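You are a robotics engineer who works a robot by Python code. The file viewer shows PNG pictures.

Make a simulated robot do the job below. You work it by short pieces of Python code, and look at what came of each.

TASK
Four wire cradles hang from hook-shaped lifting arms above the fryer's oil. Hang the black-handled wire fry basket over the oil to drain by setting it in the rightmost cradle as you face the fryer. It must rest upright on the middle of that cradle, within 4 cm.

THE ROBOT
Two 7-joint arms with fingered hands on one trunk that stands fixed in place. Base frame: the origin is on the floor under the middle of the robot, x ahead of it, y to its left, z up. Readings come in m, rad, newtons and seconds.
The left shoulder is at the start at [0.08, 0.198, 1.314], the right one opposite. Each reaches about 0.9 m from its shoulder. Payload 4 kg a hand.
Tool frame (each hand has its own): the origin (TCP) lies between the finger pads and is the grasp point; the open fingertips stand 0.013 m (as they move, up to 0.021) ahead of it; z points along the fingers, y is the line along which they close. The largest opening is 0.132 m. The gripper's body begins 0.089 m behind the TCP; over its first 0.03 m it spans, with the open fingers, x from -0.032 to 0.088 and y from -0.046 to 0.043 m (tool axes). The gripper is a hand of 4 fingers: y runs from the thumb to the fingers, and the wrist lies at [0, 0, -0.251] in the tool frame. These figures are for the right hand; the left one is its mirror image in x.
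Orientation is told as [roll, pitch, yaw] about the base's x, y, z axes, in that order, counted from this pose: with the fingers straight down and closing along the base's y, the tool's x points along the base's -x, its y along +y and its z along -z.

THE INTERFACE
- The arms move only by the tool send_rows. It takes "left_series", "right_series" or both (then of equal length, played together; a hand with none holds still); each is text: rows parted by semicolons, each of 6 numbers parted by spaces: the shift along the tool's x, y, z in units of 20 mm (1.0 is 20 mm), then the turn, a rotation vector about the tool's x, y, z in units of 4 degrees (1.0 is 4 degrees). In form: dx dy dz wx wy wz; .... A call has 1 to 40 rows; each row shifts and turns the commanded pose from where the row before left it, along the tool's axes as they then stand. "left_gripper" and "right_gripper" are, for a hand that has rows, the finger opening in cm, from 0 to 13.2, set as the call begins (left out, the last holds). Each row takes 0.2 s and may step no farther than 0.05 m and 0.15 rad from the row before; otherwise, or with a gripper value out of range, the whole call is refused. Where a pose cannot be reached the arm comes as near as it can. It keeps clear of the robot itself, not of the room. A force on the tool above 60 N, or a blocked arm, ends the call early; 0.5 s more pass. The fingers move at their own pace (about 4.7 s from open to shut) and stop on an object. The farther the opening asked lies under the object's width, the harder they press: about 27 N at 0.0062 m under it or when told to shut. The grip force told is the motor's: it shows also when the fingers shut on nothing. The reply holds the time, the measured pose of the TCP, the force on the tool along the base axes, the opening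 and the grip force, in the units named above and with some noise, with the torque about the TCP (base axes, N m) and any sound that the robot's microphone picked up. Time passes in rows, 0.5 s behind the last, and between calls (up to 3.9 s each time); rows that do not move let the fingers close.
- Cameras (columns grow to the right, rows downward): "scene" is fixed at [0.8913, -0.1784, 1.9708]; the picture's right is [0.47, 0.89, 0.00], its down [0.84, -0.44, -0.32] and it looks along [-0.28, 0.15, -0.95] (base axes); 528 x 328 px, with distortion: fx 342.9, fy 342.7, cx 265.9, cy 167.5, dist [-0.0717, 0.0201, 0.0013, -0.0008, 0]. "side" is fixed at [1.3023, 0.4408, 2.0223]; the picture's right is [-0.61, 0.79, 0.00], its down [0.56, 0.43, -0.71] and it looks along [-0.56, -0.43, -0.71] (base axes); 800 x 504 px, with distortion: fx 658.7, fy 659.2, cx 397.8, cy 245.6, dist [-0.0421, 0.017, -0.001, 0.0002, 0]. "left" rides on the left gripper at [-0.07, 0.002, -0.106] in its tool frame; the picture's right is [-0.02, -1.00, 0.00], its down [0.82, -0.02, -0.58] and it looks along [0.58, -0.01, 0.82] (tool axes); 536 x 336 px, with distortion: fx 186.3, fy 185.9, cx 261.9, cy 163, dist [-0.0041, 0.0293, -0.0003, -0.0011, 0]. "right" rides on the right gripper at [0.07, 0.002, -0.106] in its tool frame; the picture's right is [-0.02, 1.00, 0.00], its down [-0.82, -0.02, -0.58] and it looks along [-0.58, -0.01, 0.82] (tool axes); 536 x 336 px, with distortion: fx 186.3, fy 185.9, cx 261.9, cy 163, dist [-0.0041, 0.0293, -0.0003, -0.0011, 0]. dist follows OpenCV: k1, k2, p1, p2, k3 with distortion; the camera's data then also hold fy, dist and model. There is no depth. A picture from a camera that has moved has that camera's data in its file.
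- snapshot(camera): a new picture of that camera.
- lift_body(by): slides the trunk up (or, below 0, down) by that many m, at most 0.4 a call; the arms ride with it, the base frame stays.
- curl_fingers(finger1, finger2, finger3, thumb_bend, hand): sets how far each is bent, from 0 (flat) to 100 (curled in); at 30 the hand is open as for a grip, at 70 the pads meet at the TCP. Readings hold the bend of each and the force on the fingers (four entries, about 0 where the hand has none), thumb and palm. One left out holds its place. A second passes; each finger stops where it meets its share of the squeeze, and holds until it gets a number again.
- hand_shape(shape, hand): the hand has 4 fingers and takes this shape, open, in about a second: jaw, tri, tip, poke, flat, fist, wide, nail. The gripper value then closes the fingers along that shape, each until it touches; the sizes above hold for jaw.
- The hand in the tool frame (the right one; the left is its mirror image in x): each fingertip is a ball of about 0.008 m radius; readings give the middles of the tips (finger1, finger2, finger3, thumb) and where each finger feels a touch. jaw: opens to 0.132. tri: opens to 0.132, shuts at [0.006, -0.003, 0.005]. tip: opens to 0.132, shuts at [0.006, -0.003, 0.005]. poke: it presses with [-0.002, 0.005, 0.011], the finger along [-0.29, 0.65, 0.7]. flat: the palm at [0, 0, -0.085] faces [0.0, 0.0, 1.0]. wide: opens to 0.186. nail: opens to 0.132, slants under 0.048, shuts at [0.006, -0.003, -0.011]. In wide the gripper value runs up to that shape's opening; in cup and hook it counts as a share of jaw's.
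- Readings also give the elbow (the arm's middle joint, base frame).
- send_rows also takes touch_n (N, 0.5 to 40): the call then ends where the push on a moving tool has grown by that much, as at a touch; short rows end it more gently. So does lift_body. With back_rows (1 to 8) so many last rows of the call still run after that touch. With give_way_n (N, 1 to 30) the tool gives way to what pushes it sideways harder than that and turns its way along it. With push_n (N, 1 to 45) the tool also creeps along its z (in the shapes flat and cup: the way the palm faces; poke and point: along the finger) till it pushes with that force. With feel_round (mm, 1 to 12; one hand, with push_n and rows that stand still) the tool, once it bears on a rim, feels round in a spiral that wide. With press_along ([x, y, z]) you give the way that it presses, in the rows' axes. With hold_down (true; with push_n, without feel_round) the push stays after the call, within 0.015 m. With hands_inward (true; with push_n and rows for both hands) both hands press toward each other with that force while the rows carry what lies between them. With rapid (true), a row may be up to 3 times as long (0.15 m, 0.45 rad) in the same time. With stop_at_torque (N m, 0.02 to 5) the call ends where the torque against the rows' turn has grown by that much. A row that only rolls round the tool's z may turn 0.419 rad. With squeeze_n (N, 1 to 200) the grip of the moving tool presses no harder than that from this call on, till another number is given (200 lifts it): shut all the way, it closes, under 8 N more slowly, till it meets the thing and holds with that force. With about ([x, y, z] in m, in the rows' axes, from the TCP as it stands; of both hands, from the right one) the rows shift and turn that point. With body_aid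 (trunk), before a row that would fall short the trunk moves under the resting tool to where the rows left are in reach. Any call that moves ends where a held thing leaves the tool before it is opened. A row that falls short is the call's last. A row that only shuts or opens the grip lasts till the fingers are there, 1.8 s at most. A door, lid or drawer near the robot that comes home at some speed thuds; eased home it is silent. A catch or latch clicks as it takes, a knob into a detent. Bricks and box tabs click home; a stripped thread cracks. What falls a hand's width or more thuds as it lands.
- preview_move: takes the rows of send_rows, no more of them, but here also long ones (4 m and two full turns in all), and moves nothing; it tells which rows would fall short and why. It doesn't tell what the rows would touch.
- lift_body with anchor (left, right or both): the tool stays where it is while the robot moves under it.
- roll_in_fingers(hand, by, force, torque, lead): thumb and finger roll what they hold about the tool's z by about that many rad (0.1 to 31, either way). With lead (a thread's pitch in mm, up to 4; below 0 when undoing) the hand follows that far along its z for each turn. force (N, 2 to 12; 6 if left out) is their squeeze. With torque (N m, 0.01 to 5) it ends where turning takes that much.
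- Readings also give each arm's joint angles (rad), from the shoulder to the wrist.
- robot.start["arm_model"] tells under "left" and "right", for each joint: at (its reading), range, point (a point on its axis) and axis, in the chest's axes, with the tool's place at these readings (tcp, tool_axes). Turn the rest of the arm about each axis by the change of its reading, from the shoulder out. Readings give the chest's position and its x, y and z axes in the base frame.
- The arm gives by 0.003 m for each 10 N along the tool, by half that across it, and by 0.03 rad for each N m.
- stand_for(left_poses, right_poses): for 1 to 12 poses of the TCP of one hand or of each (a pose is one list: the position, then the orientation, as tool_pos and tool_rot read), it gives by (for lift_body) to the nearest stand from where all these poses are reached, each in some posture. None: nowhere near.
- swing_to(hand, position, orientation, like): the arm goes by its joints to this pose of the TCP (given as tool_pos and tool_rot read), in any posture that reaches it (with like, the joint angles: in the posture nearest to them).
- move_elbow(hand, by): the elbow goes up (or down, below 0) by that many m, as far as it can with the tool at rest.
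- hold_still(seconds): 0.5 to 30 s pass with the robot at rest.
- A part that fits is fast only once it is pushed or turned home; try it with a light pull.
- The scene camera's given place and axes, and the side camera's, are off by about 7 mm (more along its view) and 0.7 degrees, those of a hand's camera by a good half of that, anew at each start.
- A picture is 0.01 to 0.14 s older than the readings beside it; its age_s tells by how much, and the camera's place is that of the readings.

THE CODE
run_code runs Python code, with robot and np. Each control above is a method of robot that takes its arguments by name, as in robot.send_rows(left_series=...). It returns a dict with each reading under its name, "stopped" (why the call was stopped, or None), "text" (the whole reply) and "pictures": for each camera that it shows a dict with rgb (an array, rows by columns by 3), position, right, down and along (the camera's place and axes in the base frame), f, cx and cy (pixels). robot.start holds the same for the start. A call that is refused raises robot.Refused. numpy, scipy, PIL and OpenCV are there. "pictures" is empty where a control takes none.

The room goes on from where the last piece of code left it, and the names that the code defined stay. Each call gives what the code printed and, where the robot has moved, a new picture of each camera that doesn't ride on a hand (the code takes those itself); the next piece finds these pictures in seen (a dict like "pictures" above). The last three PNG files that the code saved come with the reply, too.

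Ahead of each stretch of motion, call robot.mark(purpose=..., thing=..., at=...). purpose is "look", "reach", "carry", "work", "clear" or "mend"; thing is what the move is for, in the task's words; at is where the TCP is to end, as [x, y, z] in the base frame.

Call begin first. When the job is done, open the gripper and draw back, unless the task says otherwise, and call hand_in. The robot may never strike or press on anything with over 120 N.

Request:
begin()

```text
The code runs in /workdir/runs/start0.
time_s: 0.0
left_tool_pos: [0.3489, 0.194, 0.8901]
left_tool_rot: [1.574, -0.176, -1.565]
left_contact_force: [0.3, 0.2, -0.2]
left_ft_torque: [0.01, 0.0, -0.02]
left_gripper_width: 0.1319
left_gripper_force: 0.1
left_shape: jaw
left_bend: [30.0, 30.0, 30.0, 30.0]
left_finger forces: [0.1, 0.0, 0.0, 0.1, 0.1, 0.0]
left_fingertips: [[-0.0176, 0.0747, 0.0051], [0.0181, 0.0742, 0.005], [0.0181, -0.0739, 0.0047], [-0.0179, -0.0742, 0.0046]]
left_joint angles: [-0.012, -0.866, 0.017, 1.915, -0.112, 0.586, 0.0]
left_elbow: [-0.1493, 0.2007, 1.0649]
right_tool_pos: [0.1695, -0.1617, 0.7893]
right_tool_rot: [1.334, 0.16, -1.516]
right_contact_force: [-0.2, -0.3, -1.2]
right_ft_torque: [-0.03, -0.01, 0.03]
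right_gripper_width: 0.1319
right_gripper_force: 0.1
right_shape: jaw
right_bend: [30.0, 30.0, 30.0, 30.0]
right_finger forces: [0.1, 0.0, 0.1, 0.0, 0.0, 0.0]
right_fingertips: [[0.0179, 0.0739, 0.0046], [-0.0189, 0.0736, 0.0052], [-0.0179, -0.0743, 0.0045], [0.0179, -0.0736, 0.0047]]
right_joint angles: [0.119, -0.927, -0.335, 1.815, -0.532, 0.929, 0.065]
right_elbow: [-0.1985, -0.1618, 1.1243]
trunk travel left (down, up): [-0.723, 0.117]
chest position: [-0.0023, -0.0083, 1.3127]
chest axes: [[1.0, 0.0, 0.002], [0.0, 1.0, 0.0065], [-0.002, -0.0065, 1.0]]
at 0 s; pictures: scene, side
```

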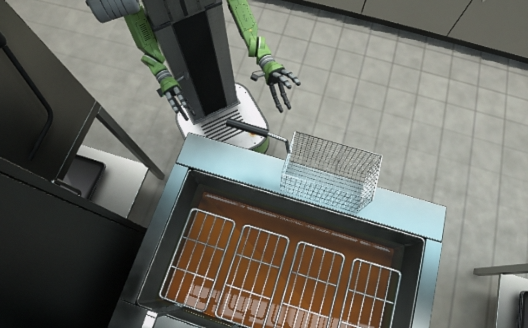

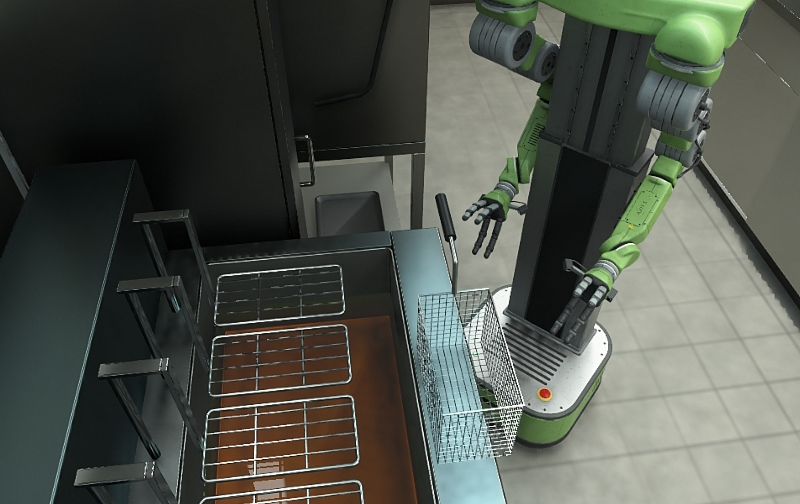

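```python
import cv2, json
from PIL import Image
st=robot.start
print(st.keys())
P=st['pictures']
for k,v in P.items():
    print(k,{a:b for a,b in v.items() if a!='rgb'})
def save(img,name,scale=2,box=None):
    im=Image.fromarray(img)
    if box: im=im.crop(box)
    im=im.resize((int(im.width*scale),int(im.height*scale)),Image.BICUBIC)
    im.save(name)
save(P['scene']['rgb'],'a.png',3)
save(P['side']['rgb'],'b.png',2)
print(st['arm_model'])
```

```text
dict_keys(['stopped', 'text', 'time_s', 'left_tool_pos', 'left_tool_rot', 'left_contact_force', 'left_ft_torque', 'left_gripper_width', 'left_gripper_force', 'left_shape', 'left_bend', 'left_finger forces', 'left_fingertips', 'left_joint angles', 'left_elbow', 'right_tool_pos', 'right_tool_rot', 'right_contact_force', 'right_ft_torque', 'right_gripper_width', 'right_gripper_force', 'right_shape', 'right_bend', 'right_finger forces', 'right_fingertips', 'right_joint angles', 'right_elbow', 'trunk travel left (down, up)', 'chest position', 'chest axes', 'pictures', 'arm_model'])
scene {'position': array([ 0.8913, -0.1784,  1.9708]), 'right': array([0.4655, 0.8851, 0.    ]), 'down': array([ 0.8397, -0.4416, -0.3162]), 'along': array([-0.2799,  0.1472, -0.9487]), 'f': 342.9, 'cx': 265.9, 'cy': 167.5, 'fy': 342.7, 'dist': array([-0.0717,  0.0201,  0.0013, -0.0008,  0.    ]), 'model': 'radial', 'age_s': 0.081}
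right {'position': array([ 0.0645, -0.1029,  0.8268]), 'right': array([ 0.2449, -0.1652,  0.9554]), 'down': array([-0.5212, -0.8533, -0.0141]), 'along': array([ 0.8176, -0.4944, -0.2951]), 'f': 186.3, 'cx': 261.9, 'cy': 163.0, 'fy': 185.9, 'dist': array([-0.0041,  0.0293, -0.0003, -0.0011,  0.    ]), 'model': 'radial', 'age_s': 0.026}
left {'position': array([0.2449, 0.1238, 0.9038]), 'right': array([ 0.004 , -0.1995, -0.9799]), 'down': array([-0.5807,  0.7973, -0.1646]), 'along': array([ 0.8141,  0.5698, -0.1127]), 'f': 186.3, 'cx': 261.9, 'cy': 163.0, 'fy': 185.9, 'dist': array([-0.0041,  0.0293, -0.0003, -0.0011,  0.    ]), 'model': 'radial', 'age_s': 0.043}
side {'position': array([1.3023, 0.4408, 2.0223]), 'right': array([-0.6113,  0.7914,  0.    ]), 'down': array([ 0.5596,  0.4323, -0.7071]), 'along': array([-0.5596, -0.4322, -0.7071]), 'f': 658.7, 'cx': 397.8, 'cy': 245.6, 'fy': 659.2, 'dist': array([-0.0421,  0.017 , -0.001 ,  0.0002,  0.    ]), 'model': 'radial', 'age_s': 0.049}
{'left': {'at': [-0.01204, -0.86638, 0.01798, 1.9148, -0.11135, 0.58556, -0.00087], 'range': [[-1.8675, 1.8675], [-1.15192, 2.16421], [-0.45379, 1.65806], [0.03491, 2.56563], [-2.86234, 2.86234], [-2.86234, 2.86234], [-3.00197, 3.00197]], 'point': [[0.0827, 0.206, 0.0987], [0.0825, 0.2053, -0.0013], [-0.0456, 0.2061, -0.1099], [-0.1481, 0.2065, -0.2477], [-0.0802, 0.2051, -0.3266], [0.1013, 0.2023, -0.4272], [0.1713, 0.2028, -0.4273]], 'axis': [[0.002, 0.0065, 1.0], [-0.012, -0.9999, 0.0065], [-0.012, -0.9999, 0.0065], [-0.012, -0.9999, 0.0065], [-0.8745, 0.0137, 0.4849], [-0.4944, -0.8536, 0.1641], [-1.0, -0.0065, 0.0015]], 'slides': [False, False, False, False, False, False, False], 'tcp': [0.3526, 0.2039, -0.4276], 'tool_axes': [[-0.0067, 0.9822, -0.1878], [0.0002, 0.1878, 0.9822], [1.0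, 0.0065, -0.0015]]}, 'right': {'at': [0.11816, -0.92747, -0.33458, 1.81427, -0.5318, 0.92921, 0.06388], 'range': [[-1.8675, 1.8675], [-1.15192, 2.16421], [-0.45379, 1.65806], [0.03491, 2.56563], [-2.86234, 2.86234], [-2.86234, 2.86234], [-3.00197, 3.00197]], 'point': [[0.0827, -0.1891, 0.1013], [0.0825, -0.1897, 0.0012], [-0.0511, -0.1746, -0.0993], [-0.1993, -0.1576, -0.1845], [-0.1791, -0.1607, -0.2866], [-0.0714, -0.1746, -0.4633], [-0.0036, -0.1685, -0.48]], 'axis': [[-0.002, -0.0065, -1.0], [-0.1178, -0.993, 0.0067], [-0.1178, -0.993, 0.0067], [-0.1178, -0.993, 0.0067], [0.5193, -0.0673, -0.852], [0.5435, -0.8174, -0.1912], [0.9675, 0.0869, -0.2375]], 'slides': [False, False, False, False, False, False, False], 'tcp': [0.1718, -0.1528, -0.523], 'tool_axes': [[-0.0531, 0.988, 0.1452], [0.2473, -0.1279, 0.9605], [0.9675, 0.0869, -0.2375]]}}
at 0 s; pictures: a.png, b.png
```

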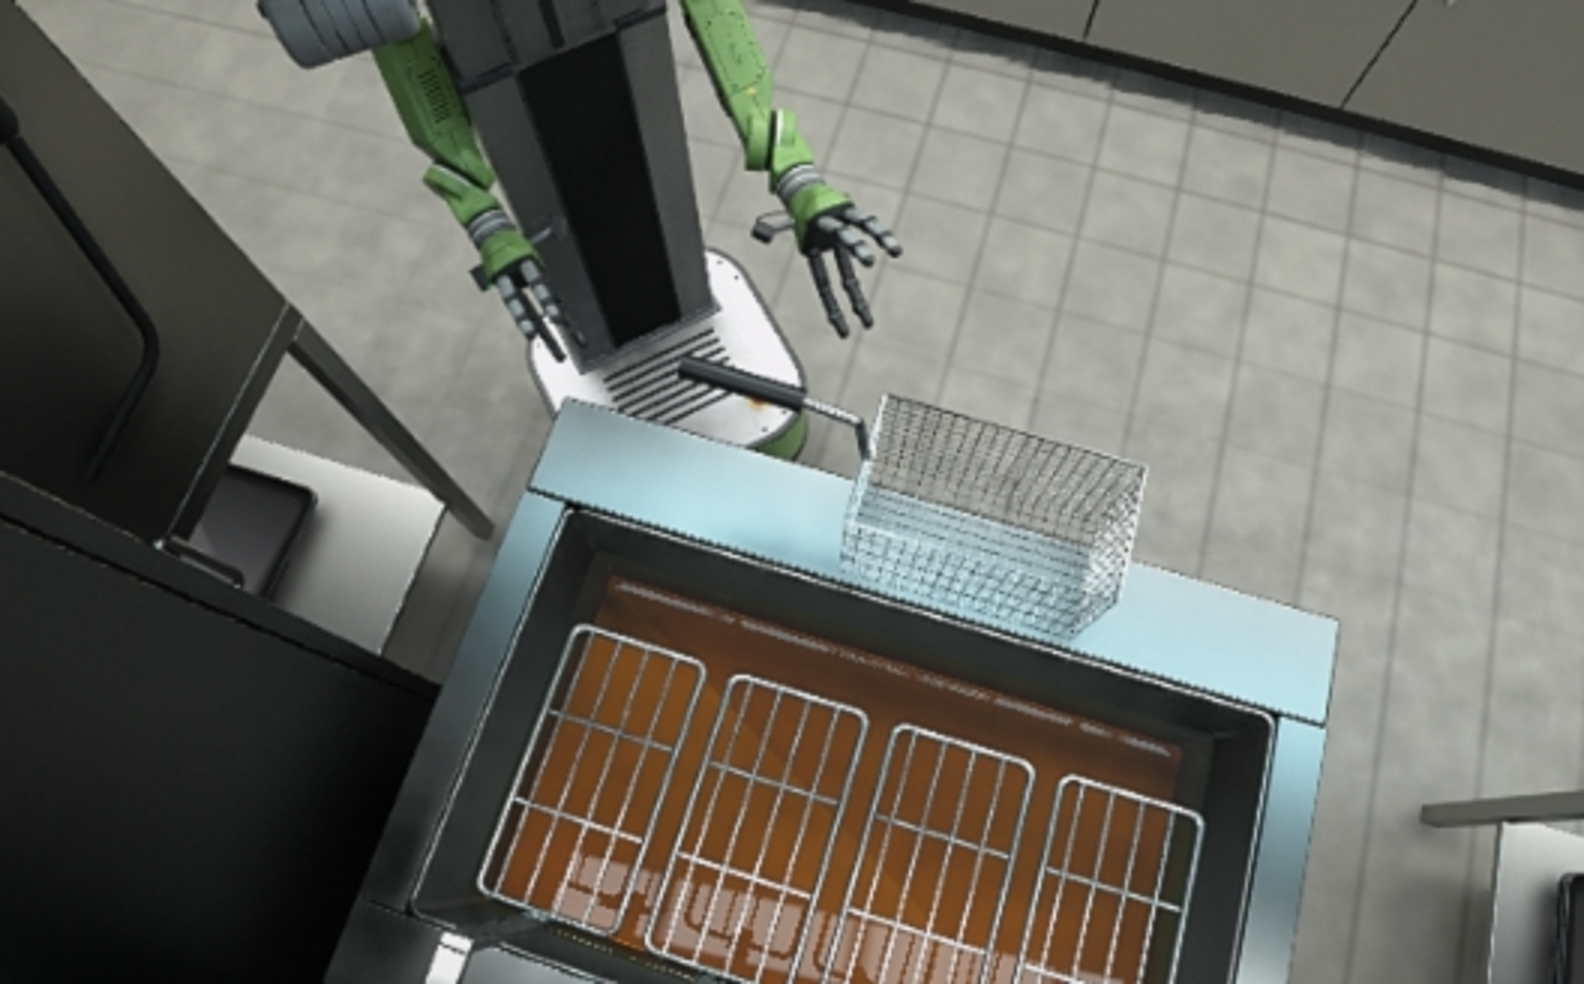

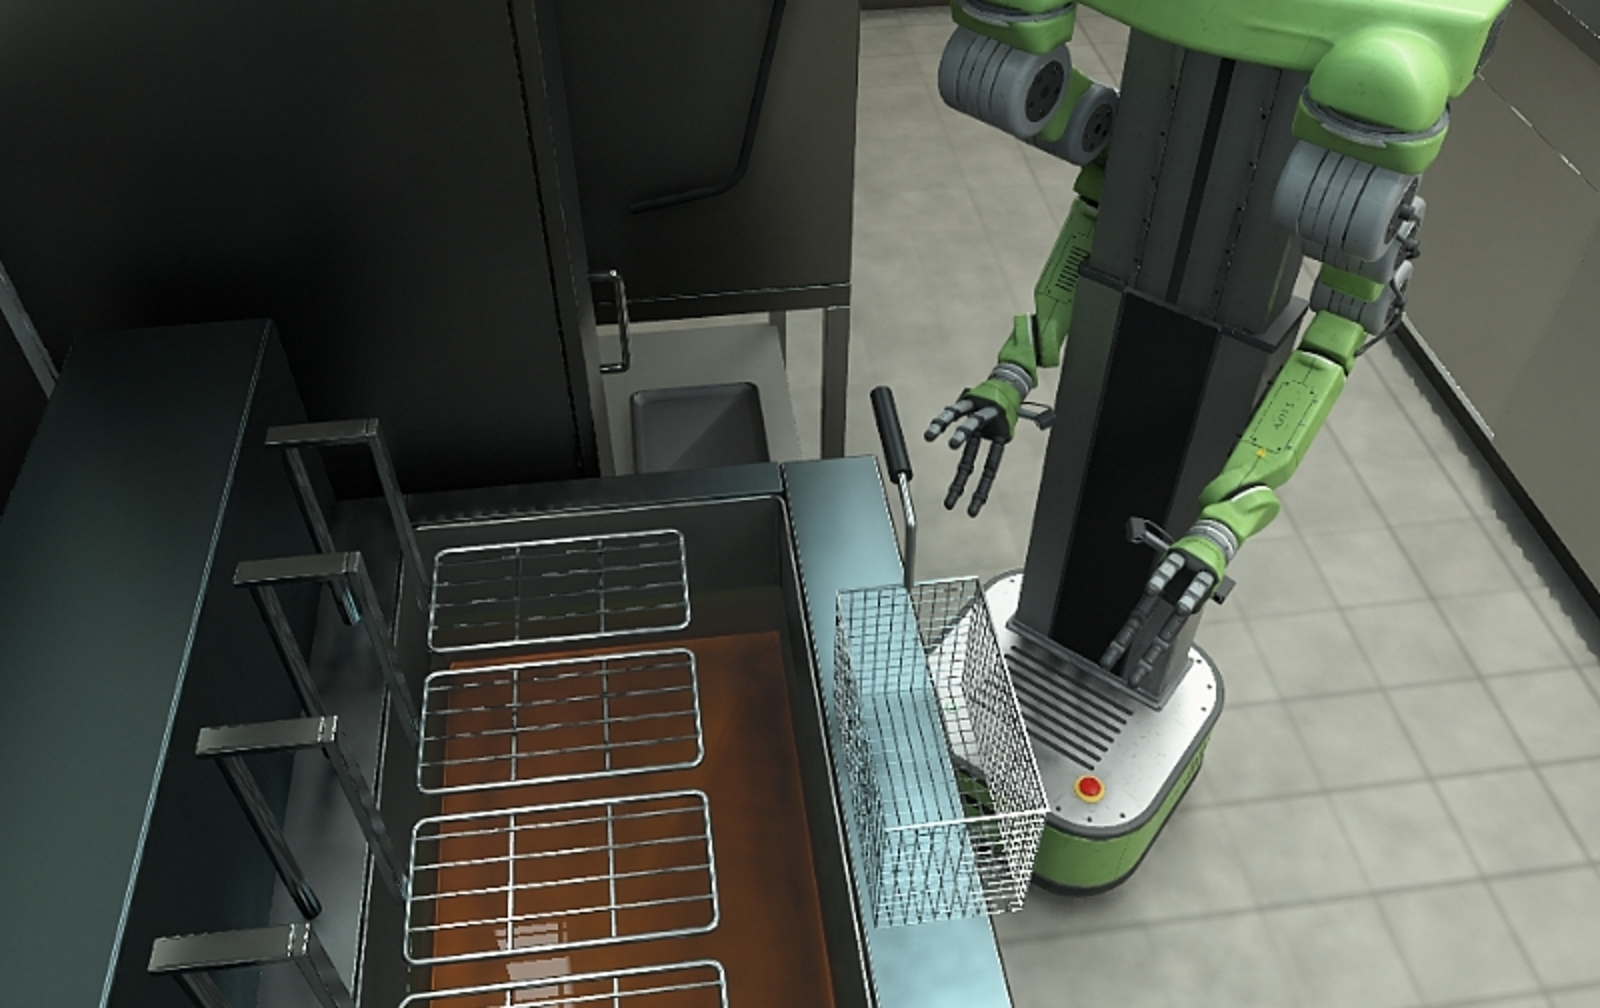

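```python
save(P['left']['rgb'],'a.png',2.5)
save(P['right']['rgb'],'b.png',2.5)
save(P['scene']['rgb'],'c.png',7,(210,100,400,230))
```

```text
at 0 s; pictures: a.png, b.png, c.png
```

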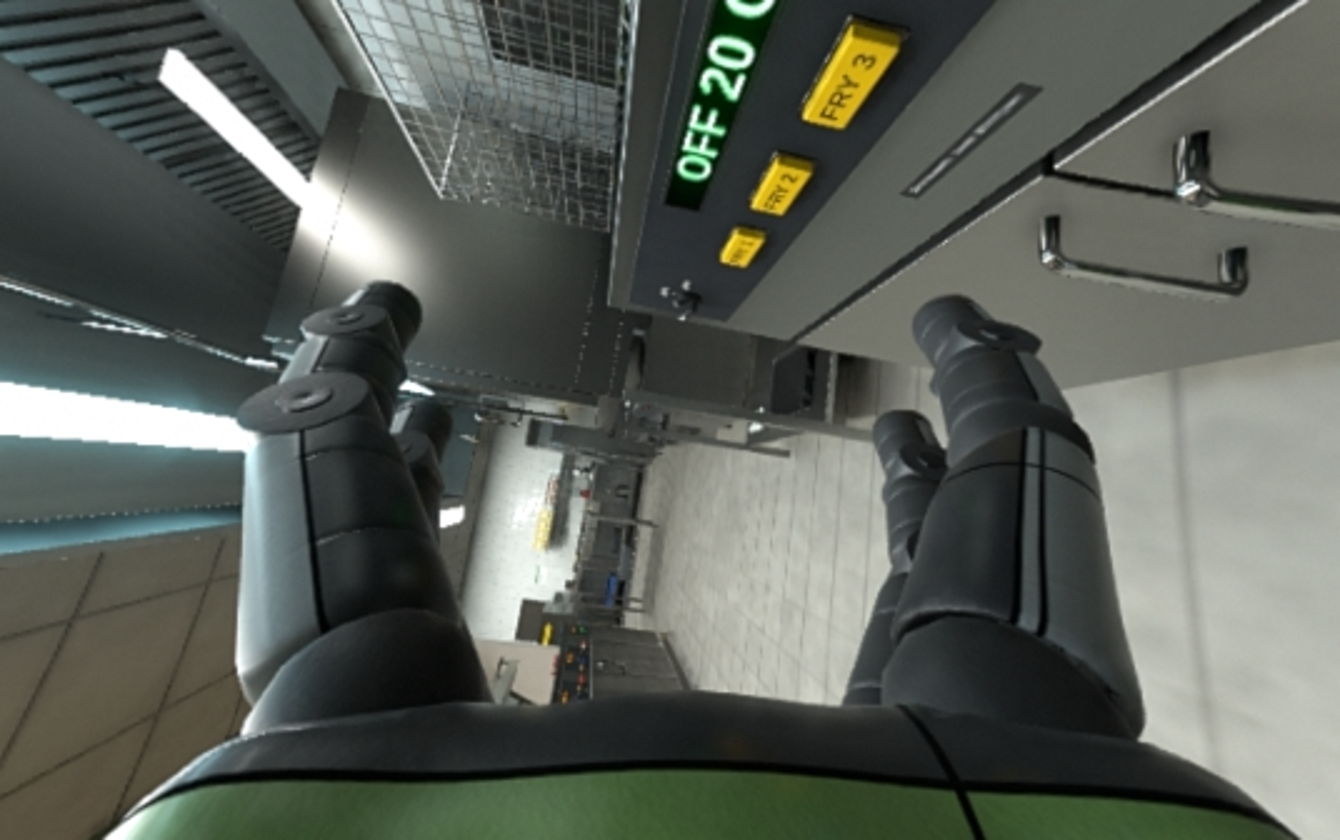

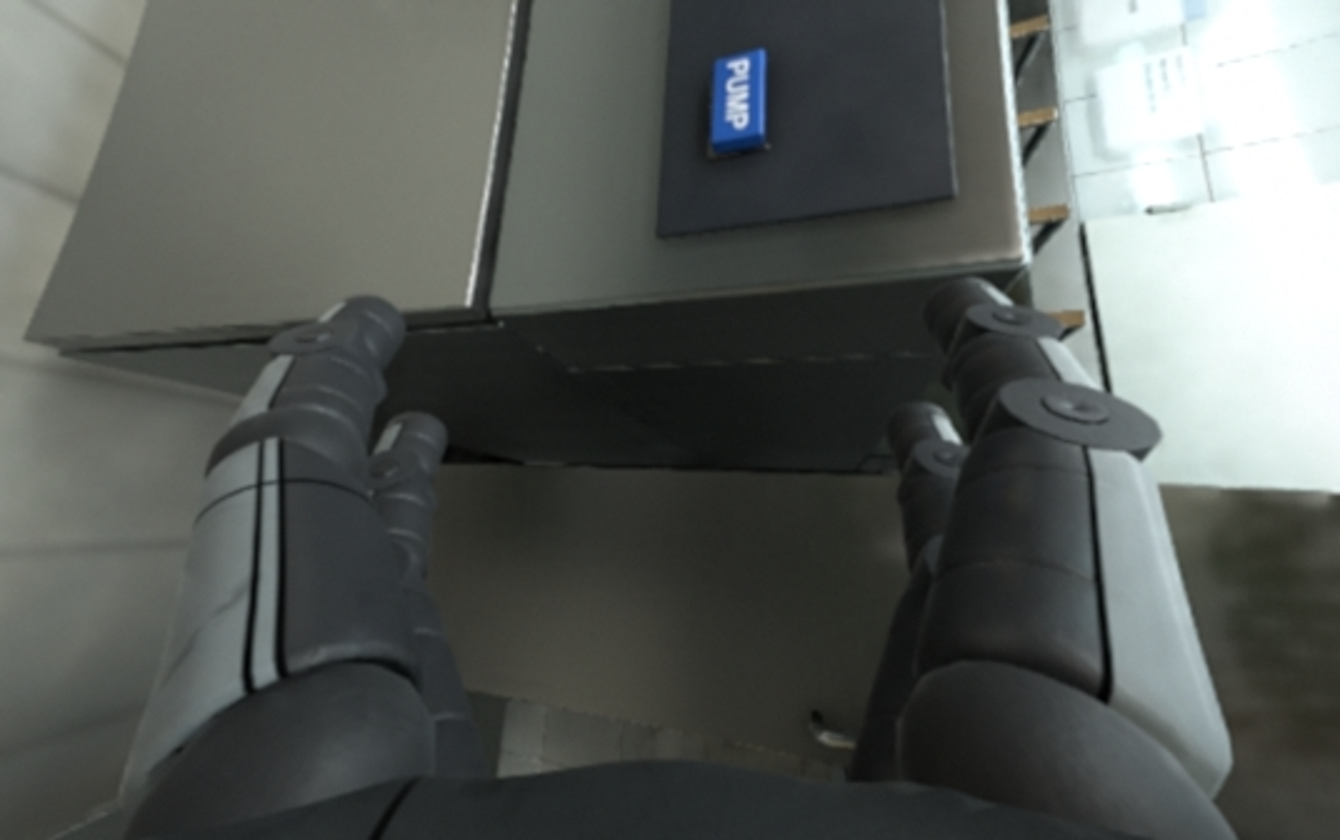

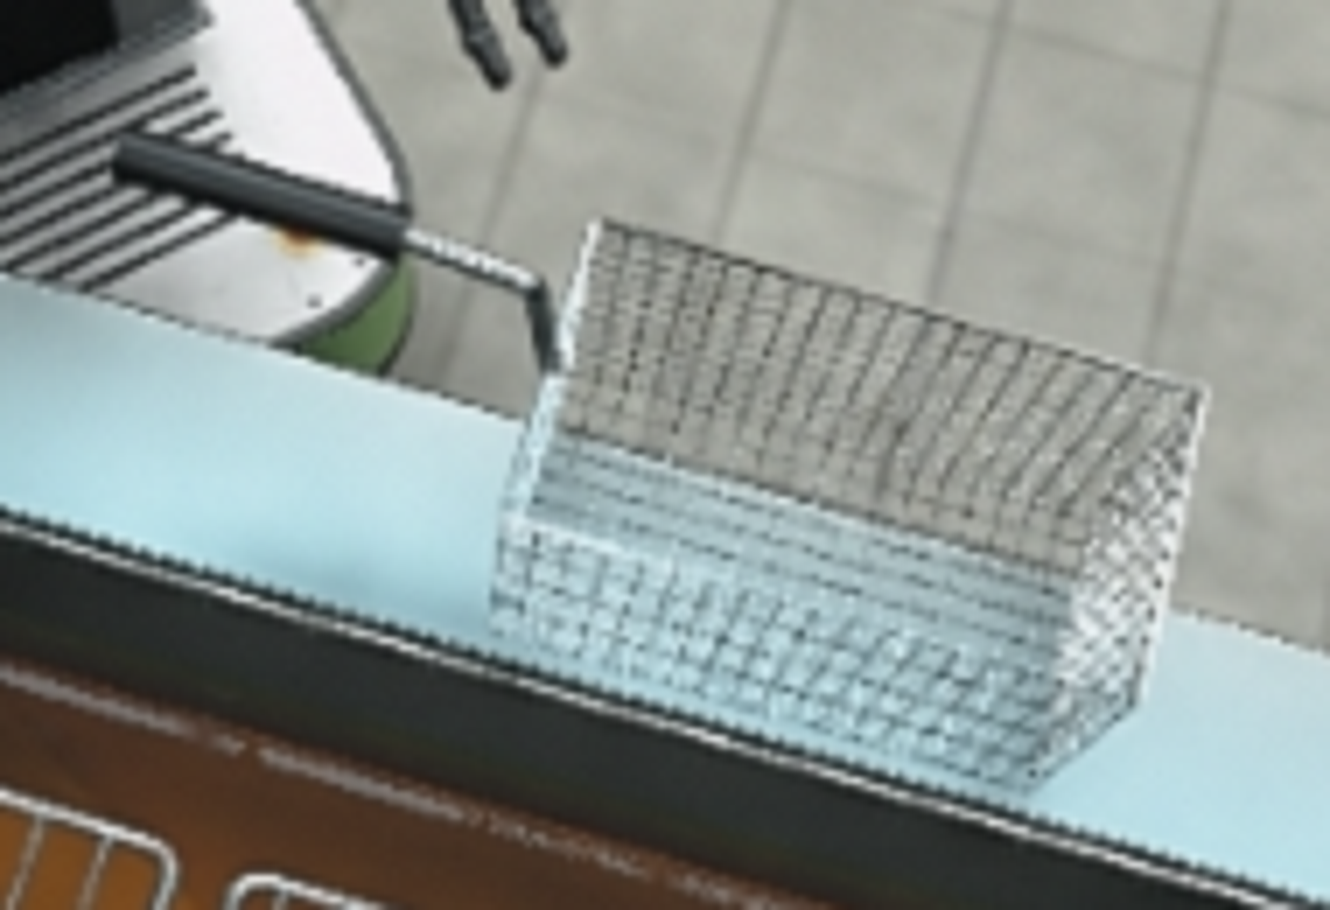

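```python
# average several snapshots to cut noise
def avg(cam,n=6):
    L=[robot.snapshot(camera=cam)['pictures'][cam] for _ in range(n)]
    p=dict(L[-1]); p['rgb']=np.mean([l['rgb'] for l in L],0).round().astype(np.uint8); return p
S0={c:avg(c,4) for c in ['scene','side']}
def grid(img,name,box,scale,step=10,pts=None):
    x0,y0,x1,y1=box
    im=cv2.resize(img[y0:y1,x0:x1],None,fx=scale,fy=scale,interpolation=cv2.INTER_CUBIC).copy()
    for x in range((x0//step+1)*step,x1,step):
        X=int((x-x0+.5)*scale); cv2.line(im,(X,0),(X,8),(255,255,0),1); cv2.putText(im,str(x),(X-12,20),0,0.4,(255,255,0),1)
    for y in range((y0//step+1)*step,y1,step):
        Y=int((y-y0+.5)*scale); cv2.line(im,(0,Y),(8,Y),(255,255,0),1); cv2.putText(im,str(y),(10,Y+4),0,0.4,(255,255,0),1)
    if pts is not None:
        for p in pts:
            cv2.circle(im,(int((p[0]-x0+.5)*scale),int((p[1]-y0+.5)*scale)),3,(255,0,0),-1)
    Image.fromarray(im).save(name)
grid(S0['side']['rgb'],'a.png',(380,180,540,330),7)
grid(S0['side']['rgb'],'b.png',(390,330,550,480),7)
grid(S0['side']['rgb'],'c.png',(120,195,400,345),5)
```

```text
at 0 s; pictures: a.png, b.png, c.png
```

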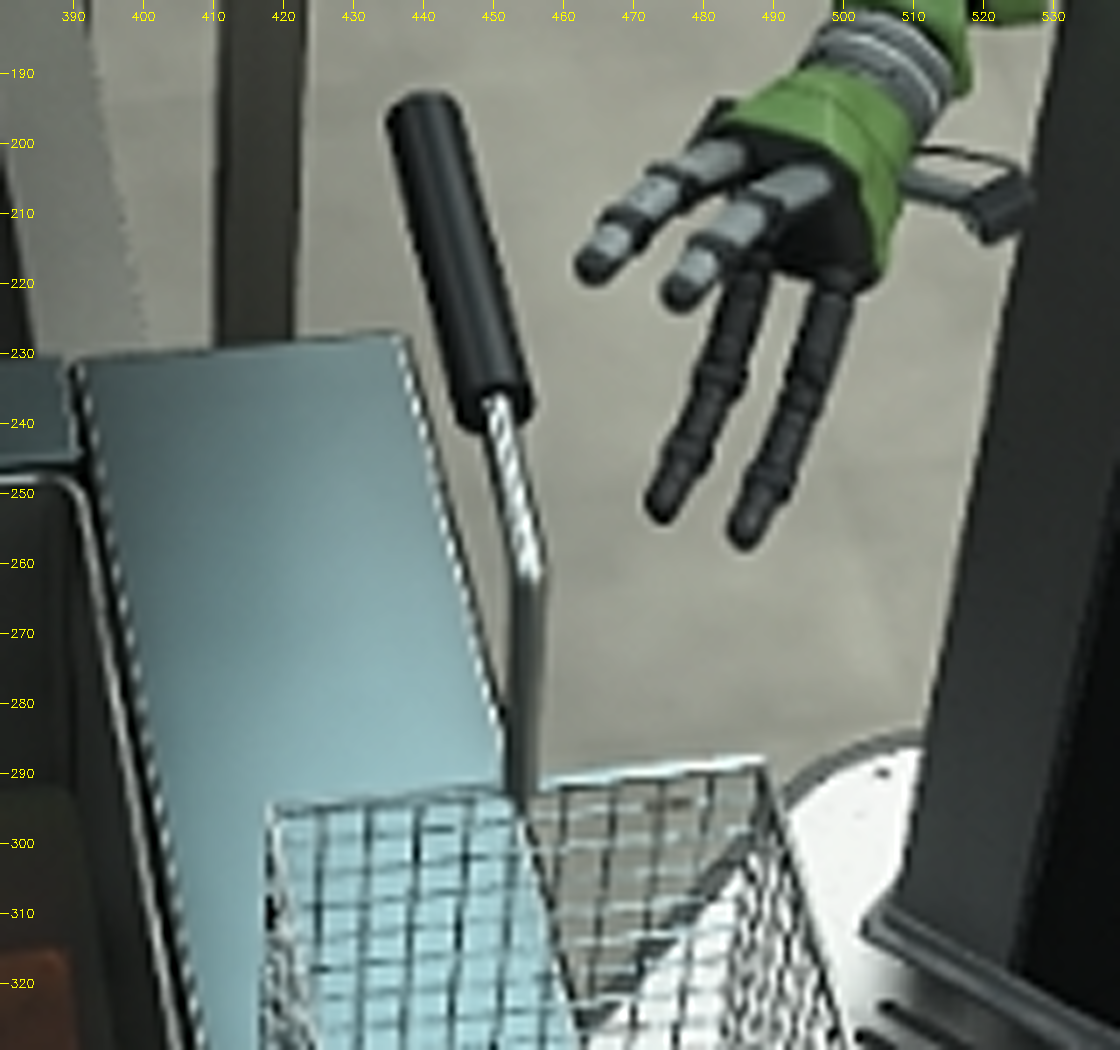

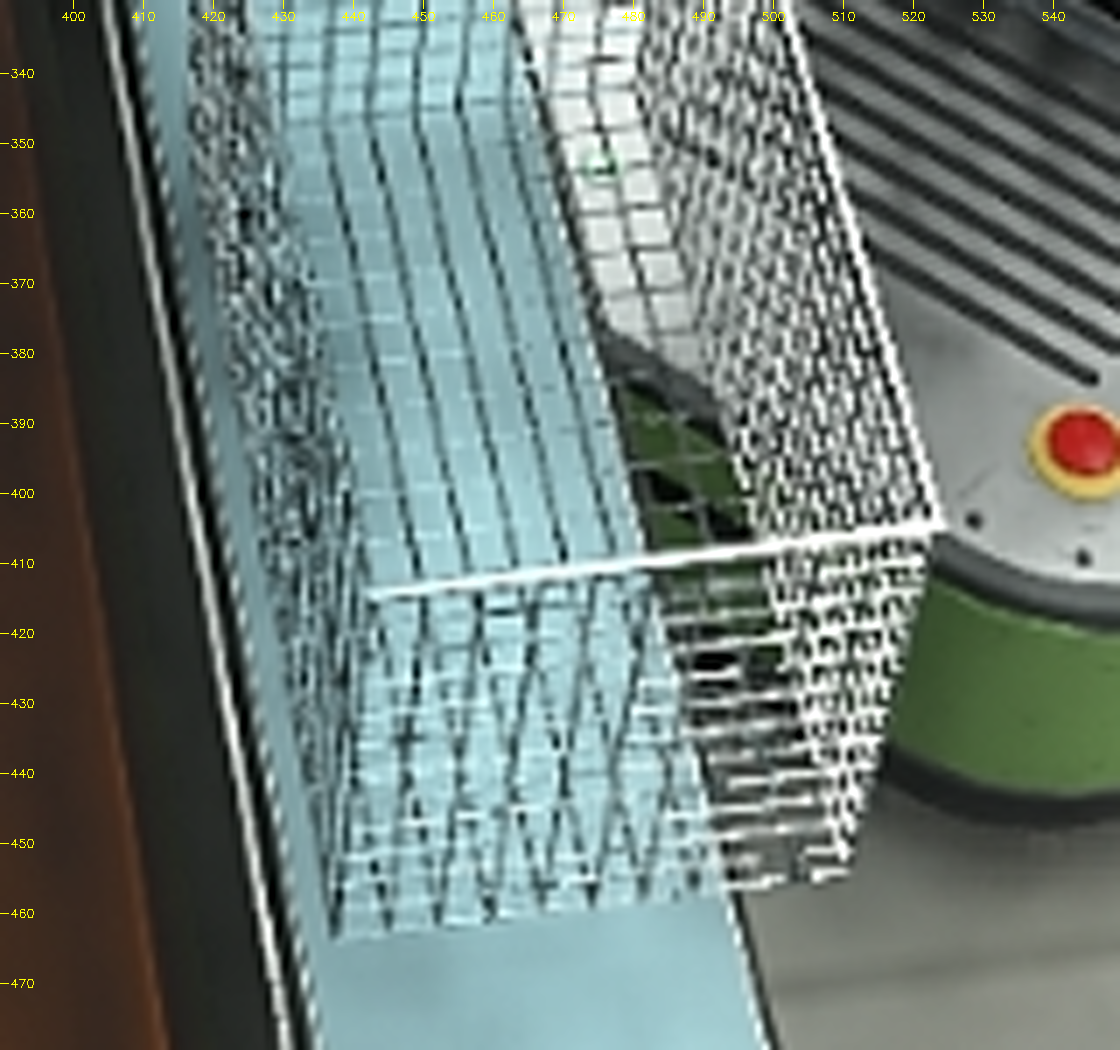

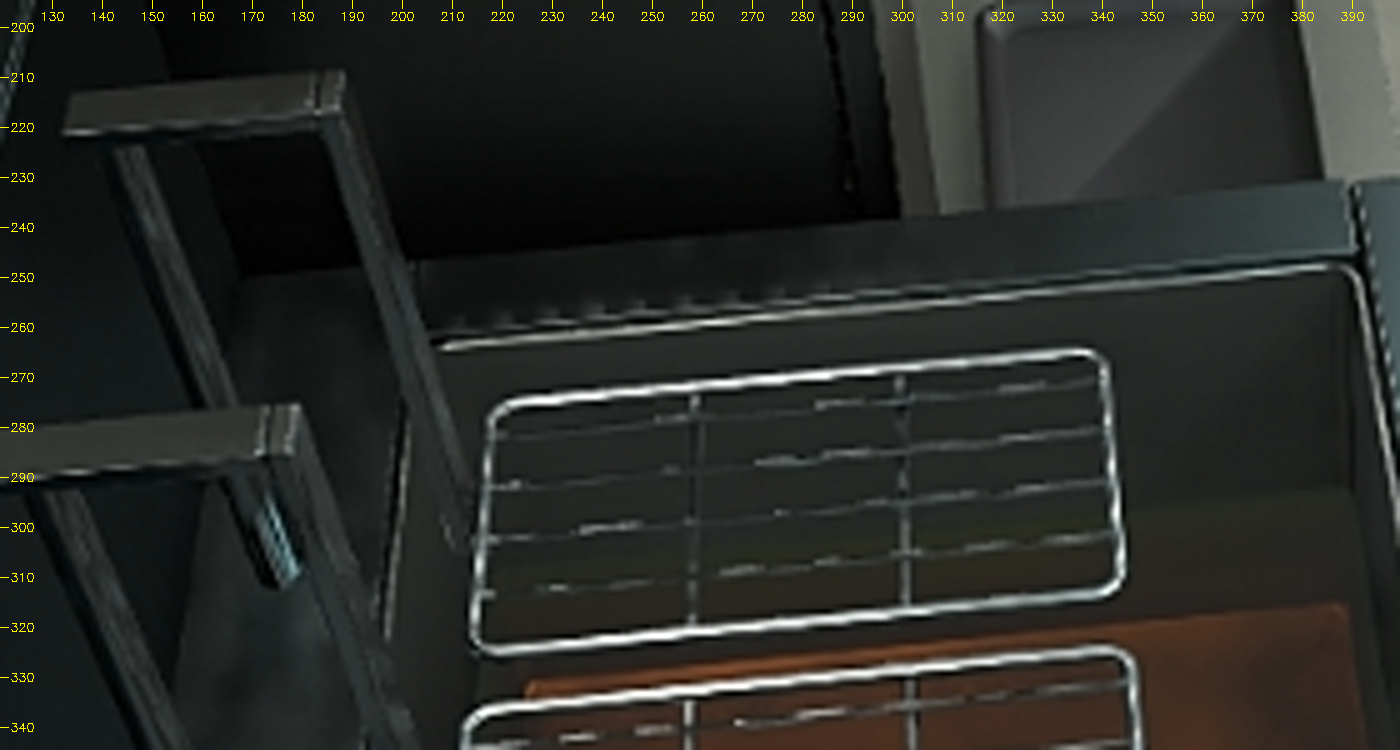

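```python
grid(S0['scene']['rgb'],'a.png',(150,60,310,180),8)
grid(S0['scene']['rgb'],'b.png',(125,190,260,328),8)
grid(S0['scene']['rgb'],'c.png',(270,120,460,250),7)
```

```text
at 0 s; pictures: a.png, b.png, c.png
```

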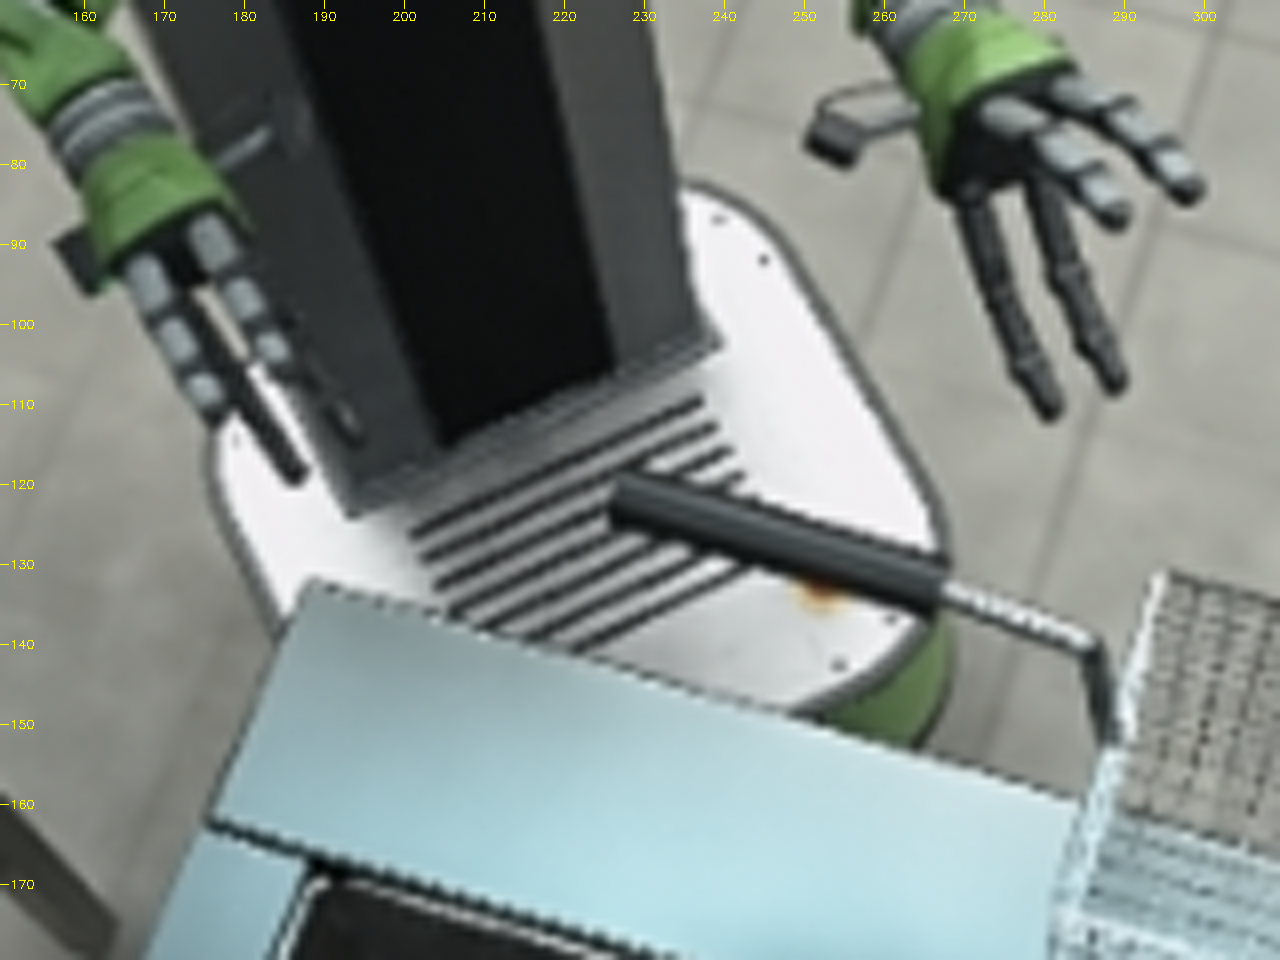

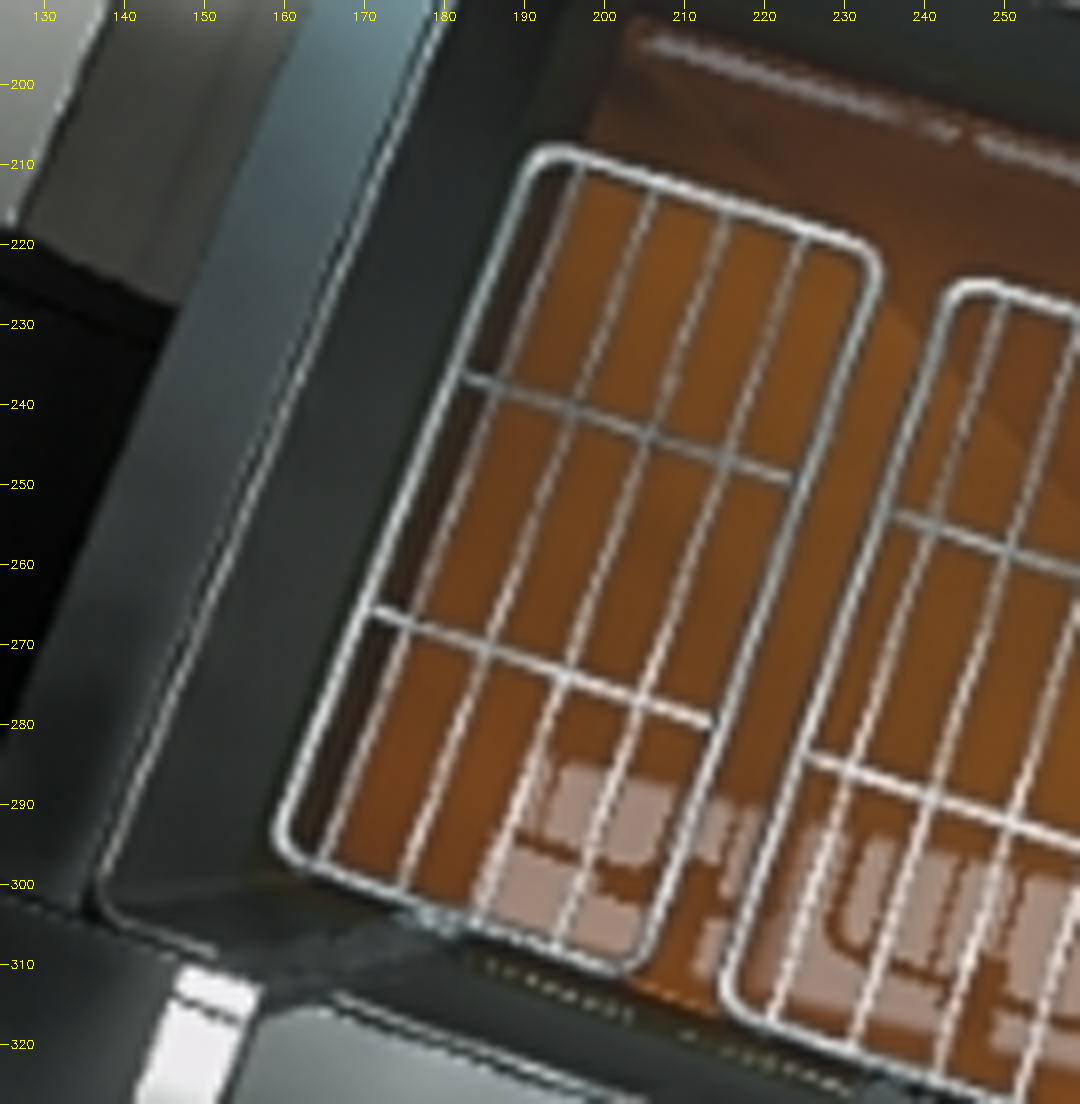

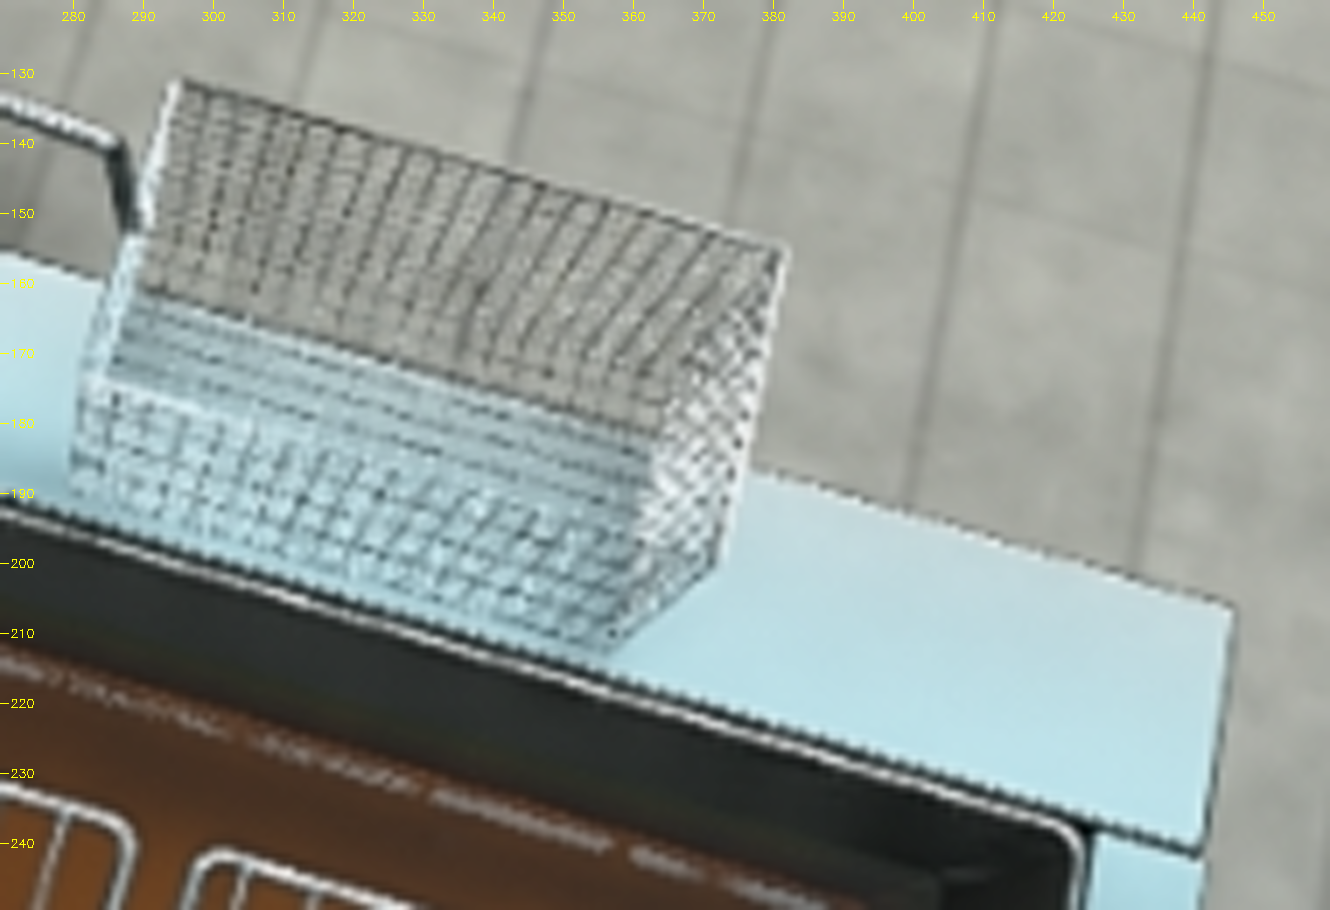

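```python
from scipy.spatial.transform import Rotation as Rot
from scipy.optimize import least_squares
np.set_printoptions(precision=4,suppress=True,linewidth=150)
R0=np.diag([-1.,1,-1])
def Rof(rpy): return Rot.from_euler('xyz',rpy).as_matrix()@R0
def rpyof(R): return Rot.from_matrix(R@R0).as_euler('xyz')
def K(c): return np.array([[c['f'],0,c['cx']],[0,c['fy'],c['cy']],[0,0,1.]])
def CR(c):
    M=np.array([c['right'],c['down'],c['along']]); u,s,v=np.linalg.svd(M); return u@v
def proj(c,X):
    X=np.atleast_2d(X).astype(float); Y=(X-c['position'])@CR(c).T
    return cv2.projectPoints(Y,np.zeros(3),np.zeros(3),K(c),np.array(c['dist'],float))[0][:,0]
def ray(c,uv):
    p=cv2.undistortPointsIter(np.array([[uv]],float),K(c),np.array(c['dist'],float),None,None,(3,100,1e-10))[0,0]
    d=CR(c).T@np.array([p[0],p[1],1]); return np.array(c['position']),d/np.linalg.norm(d)
def tri(*obs):
    A=np.zeros((3,3));b=np.zeros(3);rs=[ray(c,uv) for c,uv in obs]
    for o,d in rs:
        M=np.eye(3)-np.outer(d,d);A+=M;b+=M@o
    X=np.linalg.solve(A,b); return X,[round(float(np.linalg.norm(np.cross(X-o,d))),4) for o,d in rs]
def onz(c,uv,z):
    o,d=ray(c,uv); return o+d*(z-o[2])/d[2]
def px(box,s,X,Y): return (box[0]+X/s-.5,box[1]+Y/s-.5)
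sa=lambda X,Y:px((150,60),8,X,Y); sb=lambda X,Y:px((125,190),8,X,Y); sc=lambda X,Y:px((270,120),7,X,Y)
da=lambda X,Y:px((380,180),7,X,Y); db=lambda X,Y:px((390,330),7,X,Y); dc=lambda X,Y:px((120,195),5,X,Y)
pts={'h_end':(sa(617,497),da(421,115)),'h_front':(sa(940,586),da(495,405)),'bend':(sa(1095,645),da(530,575)),
'rim_near_r':(sc(178,80),da(765,762)),'rim_far_r':(sc(97,378),da(272,808)),
'rim_near_l':(sc(788,250),db(942,523)),'rim_far_l':(sc(722,562),db(368,598)),
'bot_far_l':(sc(612,655),db(333,938)),
'ledge_c':(sa(308,578),da(402,333)),'ledge_c2':(sa(207,822),da(75,368)),
'cr1':(sb(455,374),dc(901,368)),'cr2':(sb(800,482),dc(907,612)),'cr3':(sb(365,608),dc(696,387)),'cr4':(sb(718,724),dc(692,633)),
'armtop':(sb(222,976),dc(343,92))}
for k,(a,b) in pts.items(): print(k,*tri((S0['scene'],a),(S0['side'],b)))
tips={}
for h in ['left','right']:
    R=Rof(st[h+'_tool_rot']); T=np.array(st[h+'_tool_pos'])+np.array(st[h+'_fingertips'])@R.T; tips[h]=T
    print(h,R,T,proj(S0['scene'],T),proj(S0['side'],T),sep='\n')
grid(S0['scene']['rgb'],'a.png',(150,60,310,180),8,pts=proj(S0['scene'],np.vstack(list(tips.values()))))
grid(S0['side']['rgb'],'b.png',(450,190,630,360),7,pts=proj(S0['side'],np.vstack(list(tips.values()))))
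```

```text
h_end [ 0.5025 -0.0845  1.1965] [0.0079, 0.0079]
h_front [ 0.575  -0.0083  1.1885] [0.0065, 0.0065]
bend [0.6112 0.0277 1.1781] [0.0067, 0.0067]
rim_near_r [0.5729 0.0805 1.1081] [0.0077, 0.0077]
rim_far_r [ 0.669  -0.0091  1.1159] [0.0068, 0.0068]
rim_near_l [0.746  0.2552 1.109 ] [0.0074, 0.0074]
rim_far_l [0.8386 0.1631 1.1079] [0.006, 0.006]
bot_far_l [0.8405 0.1618 0.9463] [0.0074, 0.0074]
ledge_c [ 0.3528 -0.1839  0.9456] [0.0078, 0.0078]
ledge_c2 [ 0.4316 -0.2625  0.9439] [0.0072, 0.0072]
cr1 [ 0.6616 -0.334   0.969 ] [0.0073, 0.0073]
cr2 [ 0.7548 -0.2405  0.9632] [0.0058, 0.0058]
cr3 [ 0.7237 -0.3961  0.9698] [0.0062, 0.0062]
cr4 [ 0.8169 -0.3024  0.964 ] [0.0058, 0.0058]
armtop [ 0.8333 -0.4136  1.2128] [0.0043, 0.0043]
left
[[-0.0057 -0.0042  1.    ]
 [ 0.9845  0.1751  0.0064]
 [-0.1751  0.9845  0.0032]]
[[0.3538 0.1898 0.9667]
 [0.3535 0.2248 0.96  ]
 [0.3538 0.1989 0.8142]
 [0.3539 0.1634 0.8202]]
[[288.1761  80.2458]
 [296.9416  77.2141]
 [287.8489 101.4389]
 [279.7497 104.5097]]
[[578.3786 296.311 ]
 [592.9309 306.076 ]
 [568.8809 342.042 ]
 [555.4011 332.8454]]
right
[[-0.0541  0.2427  0.9686]
 [ 0.9857 -0.1418  0.0906]
 [ 0.1593  0.9597 -0.2316]]
[[ 0.1909 -0.1541  0.862 ]
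 [ 0.1934 -0.1903  0.8557]
 [ 0.1568 -0.1684  0.7141]
 [ 0.1552 -0.1332  0.7204]]
[[183.0224 100.0595]
 [174.6538 105.5374]
 [184.7353 113.0516]
 [192.1086 108.421 ]]
[[478.5791 222.8471]
 [466.1561 219.3373]
 [476.2824 253.0236]
 [487.5619 256.6852]]
at 0 s; pictures: a.png, b.png
```

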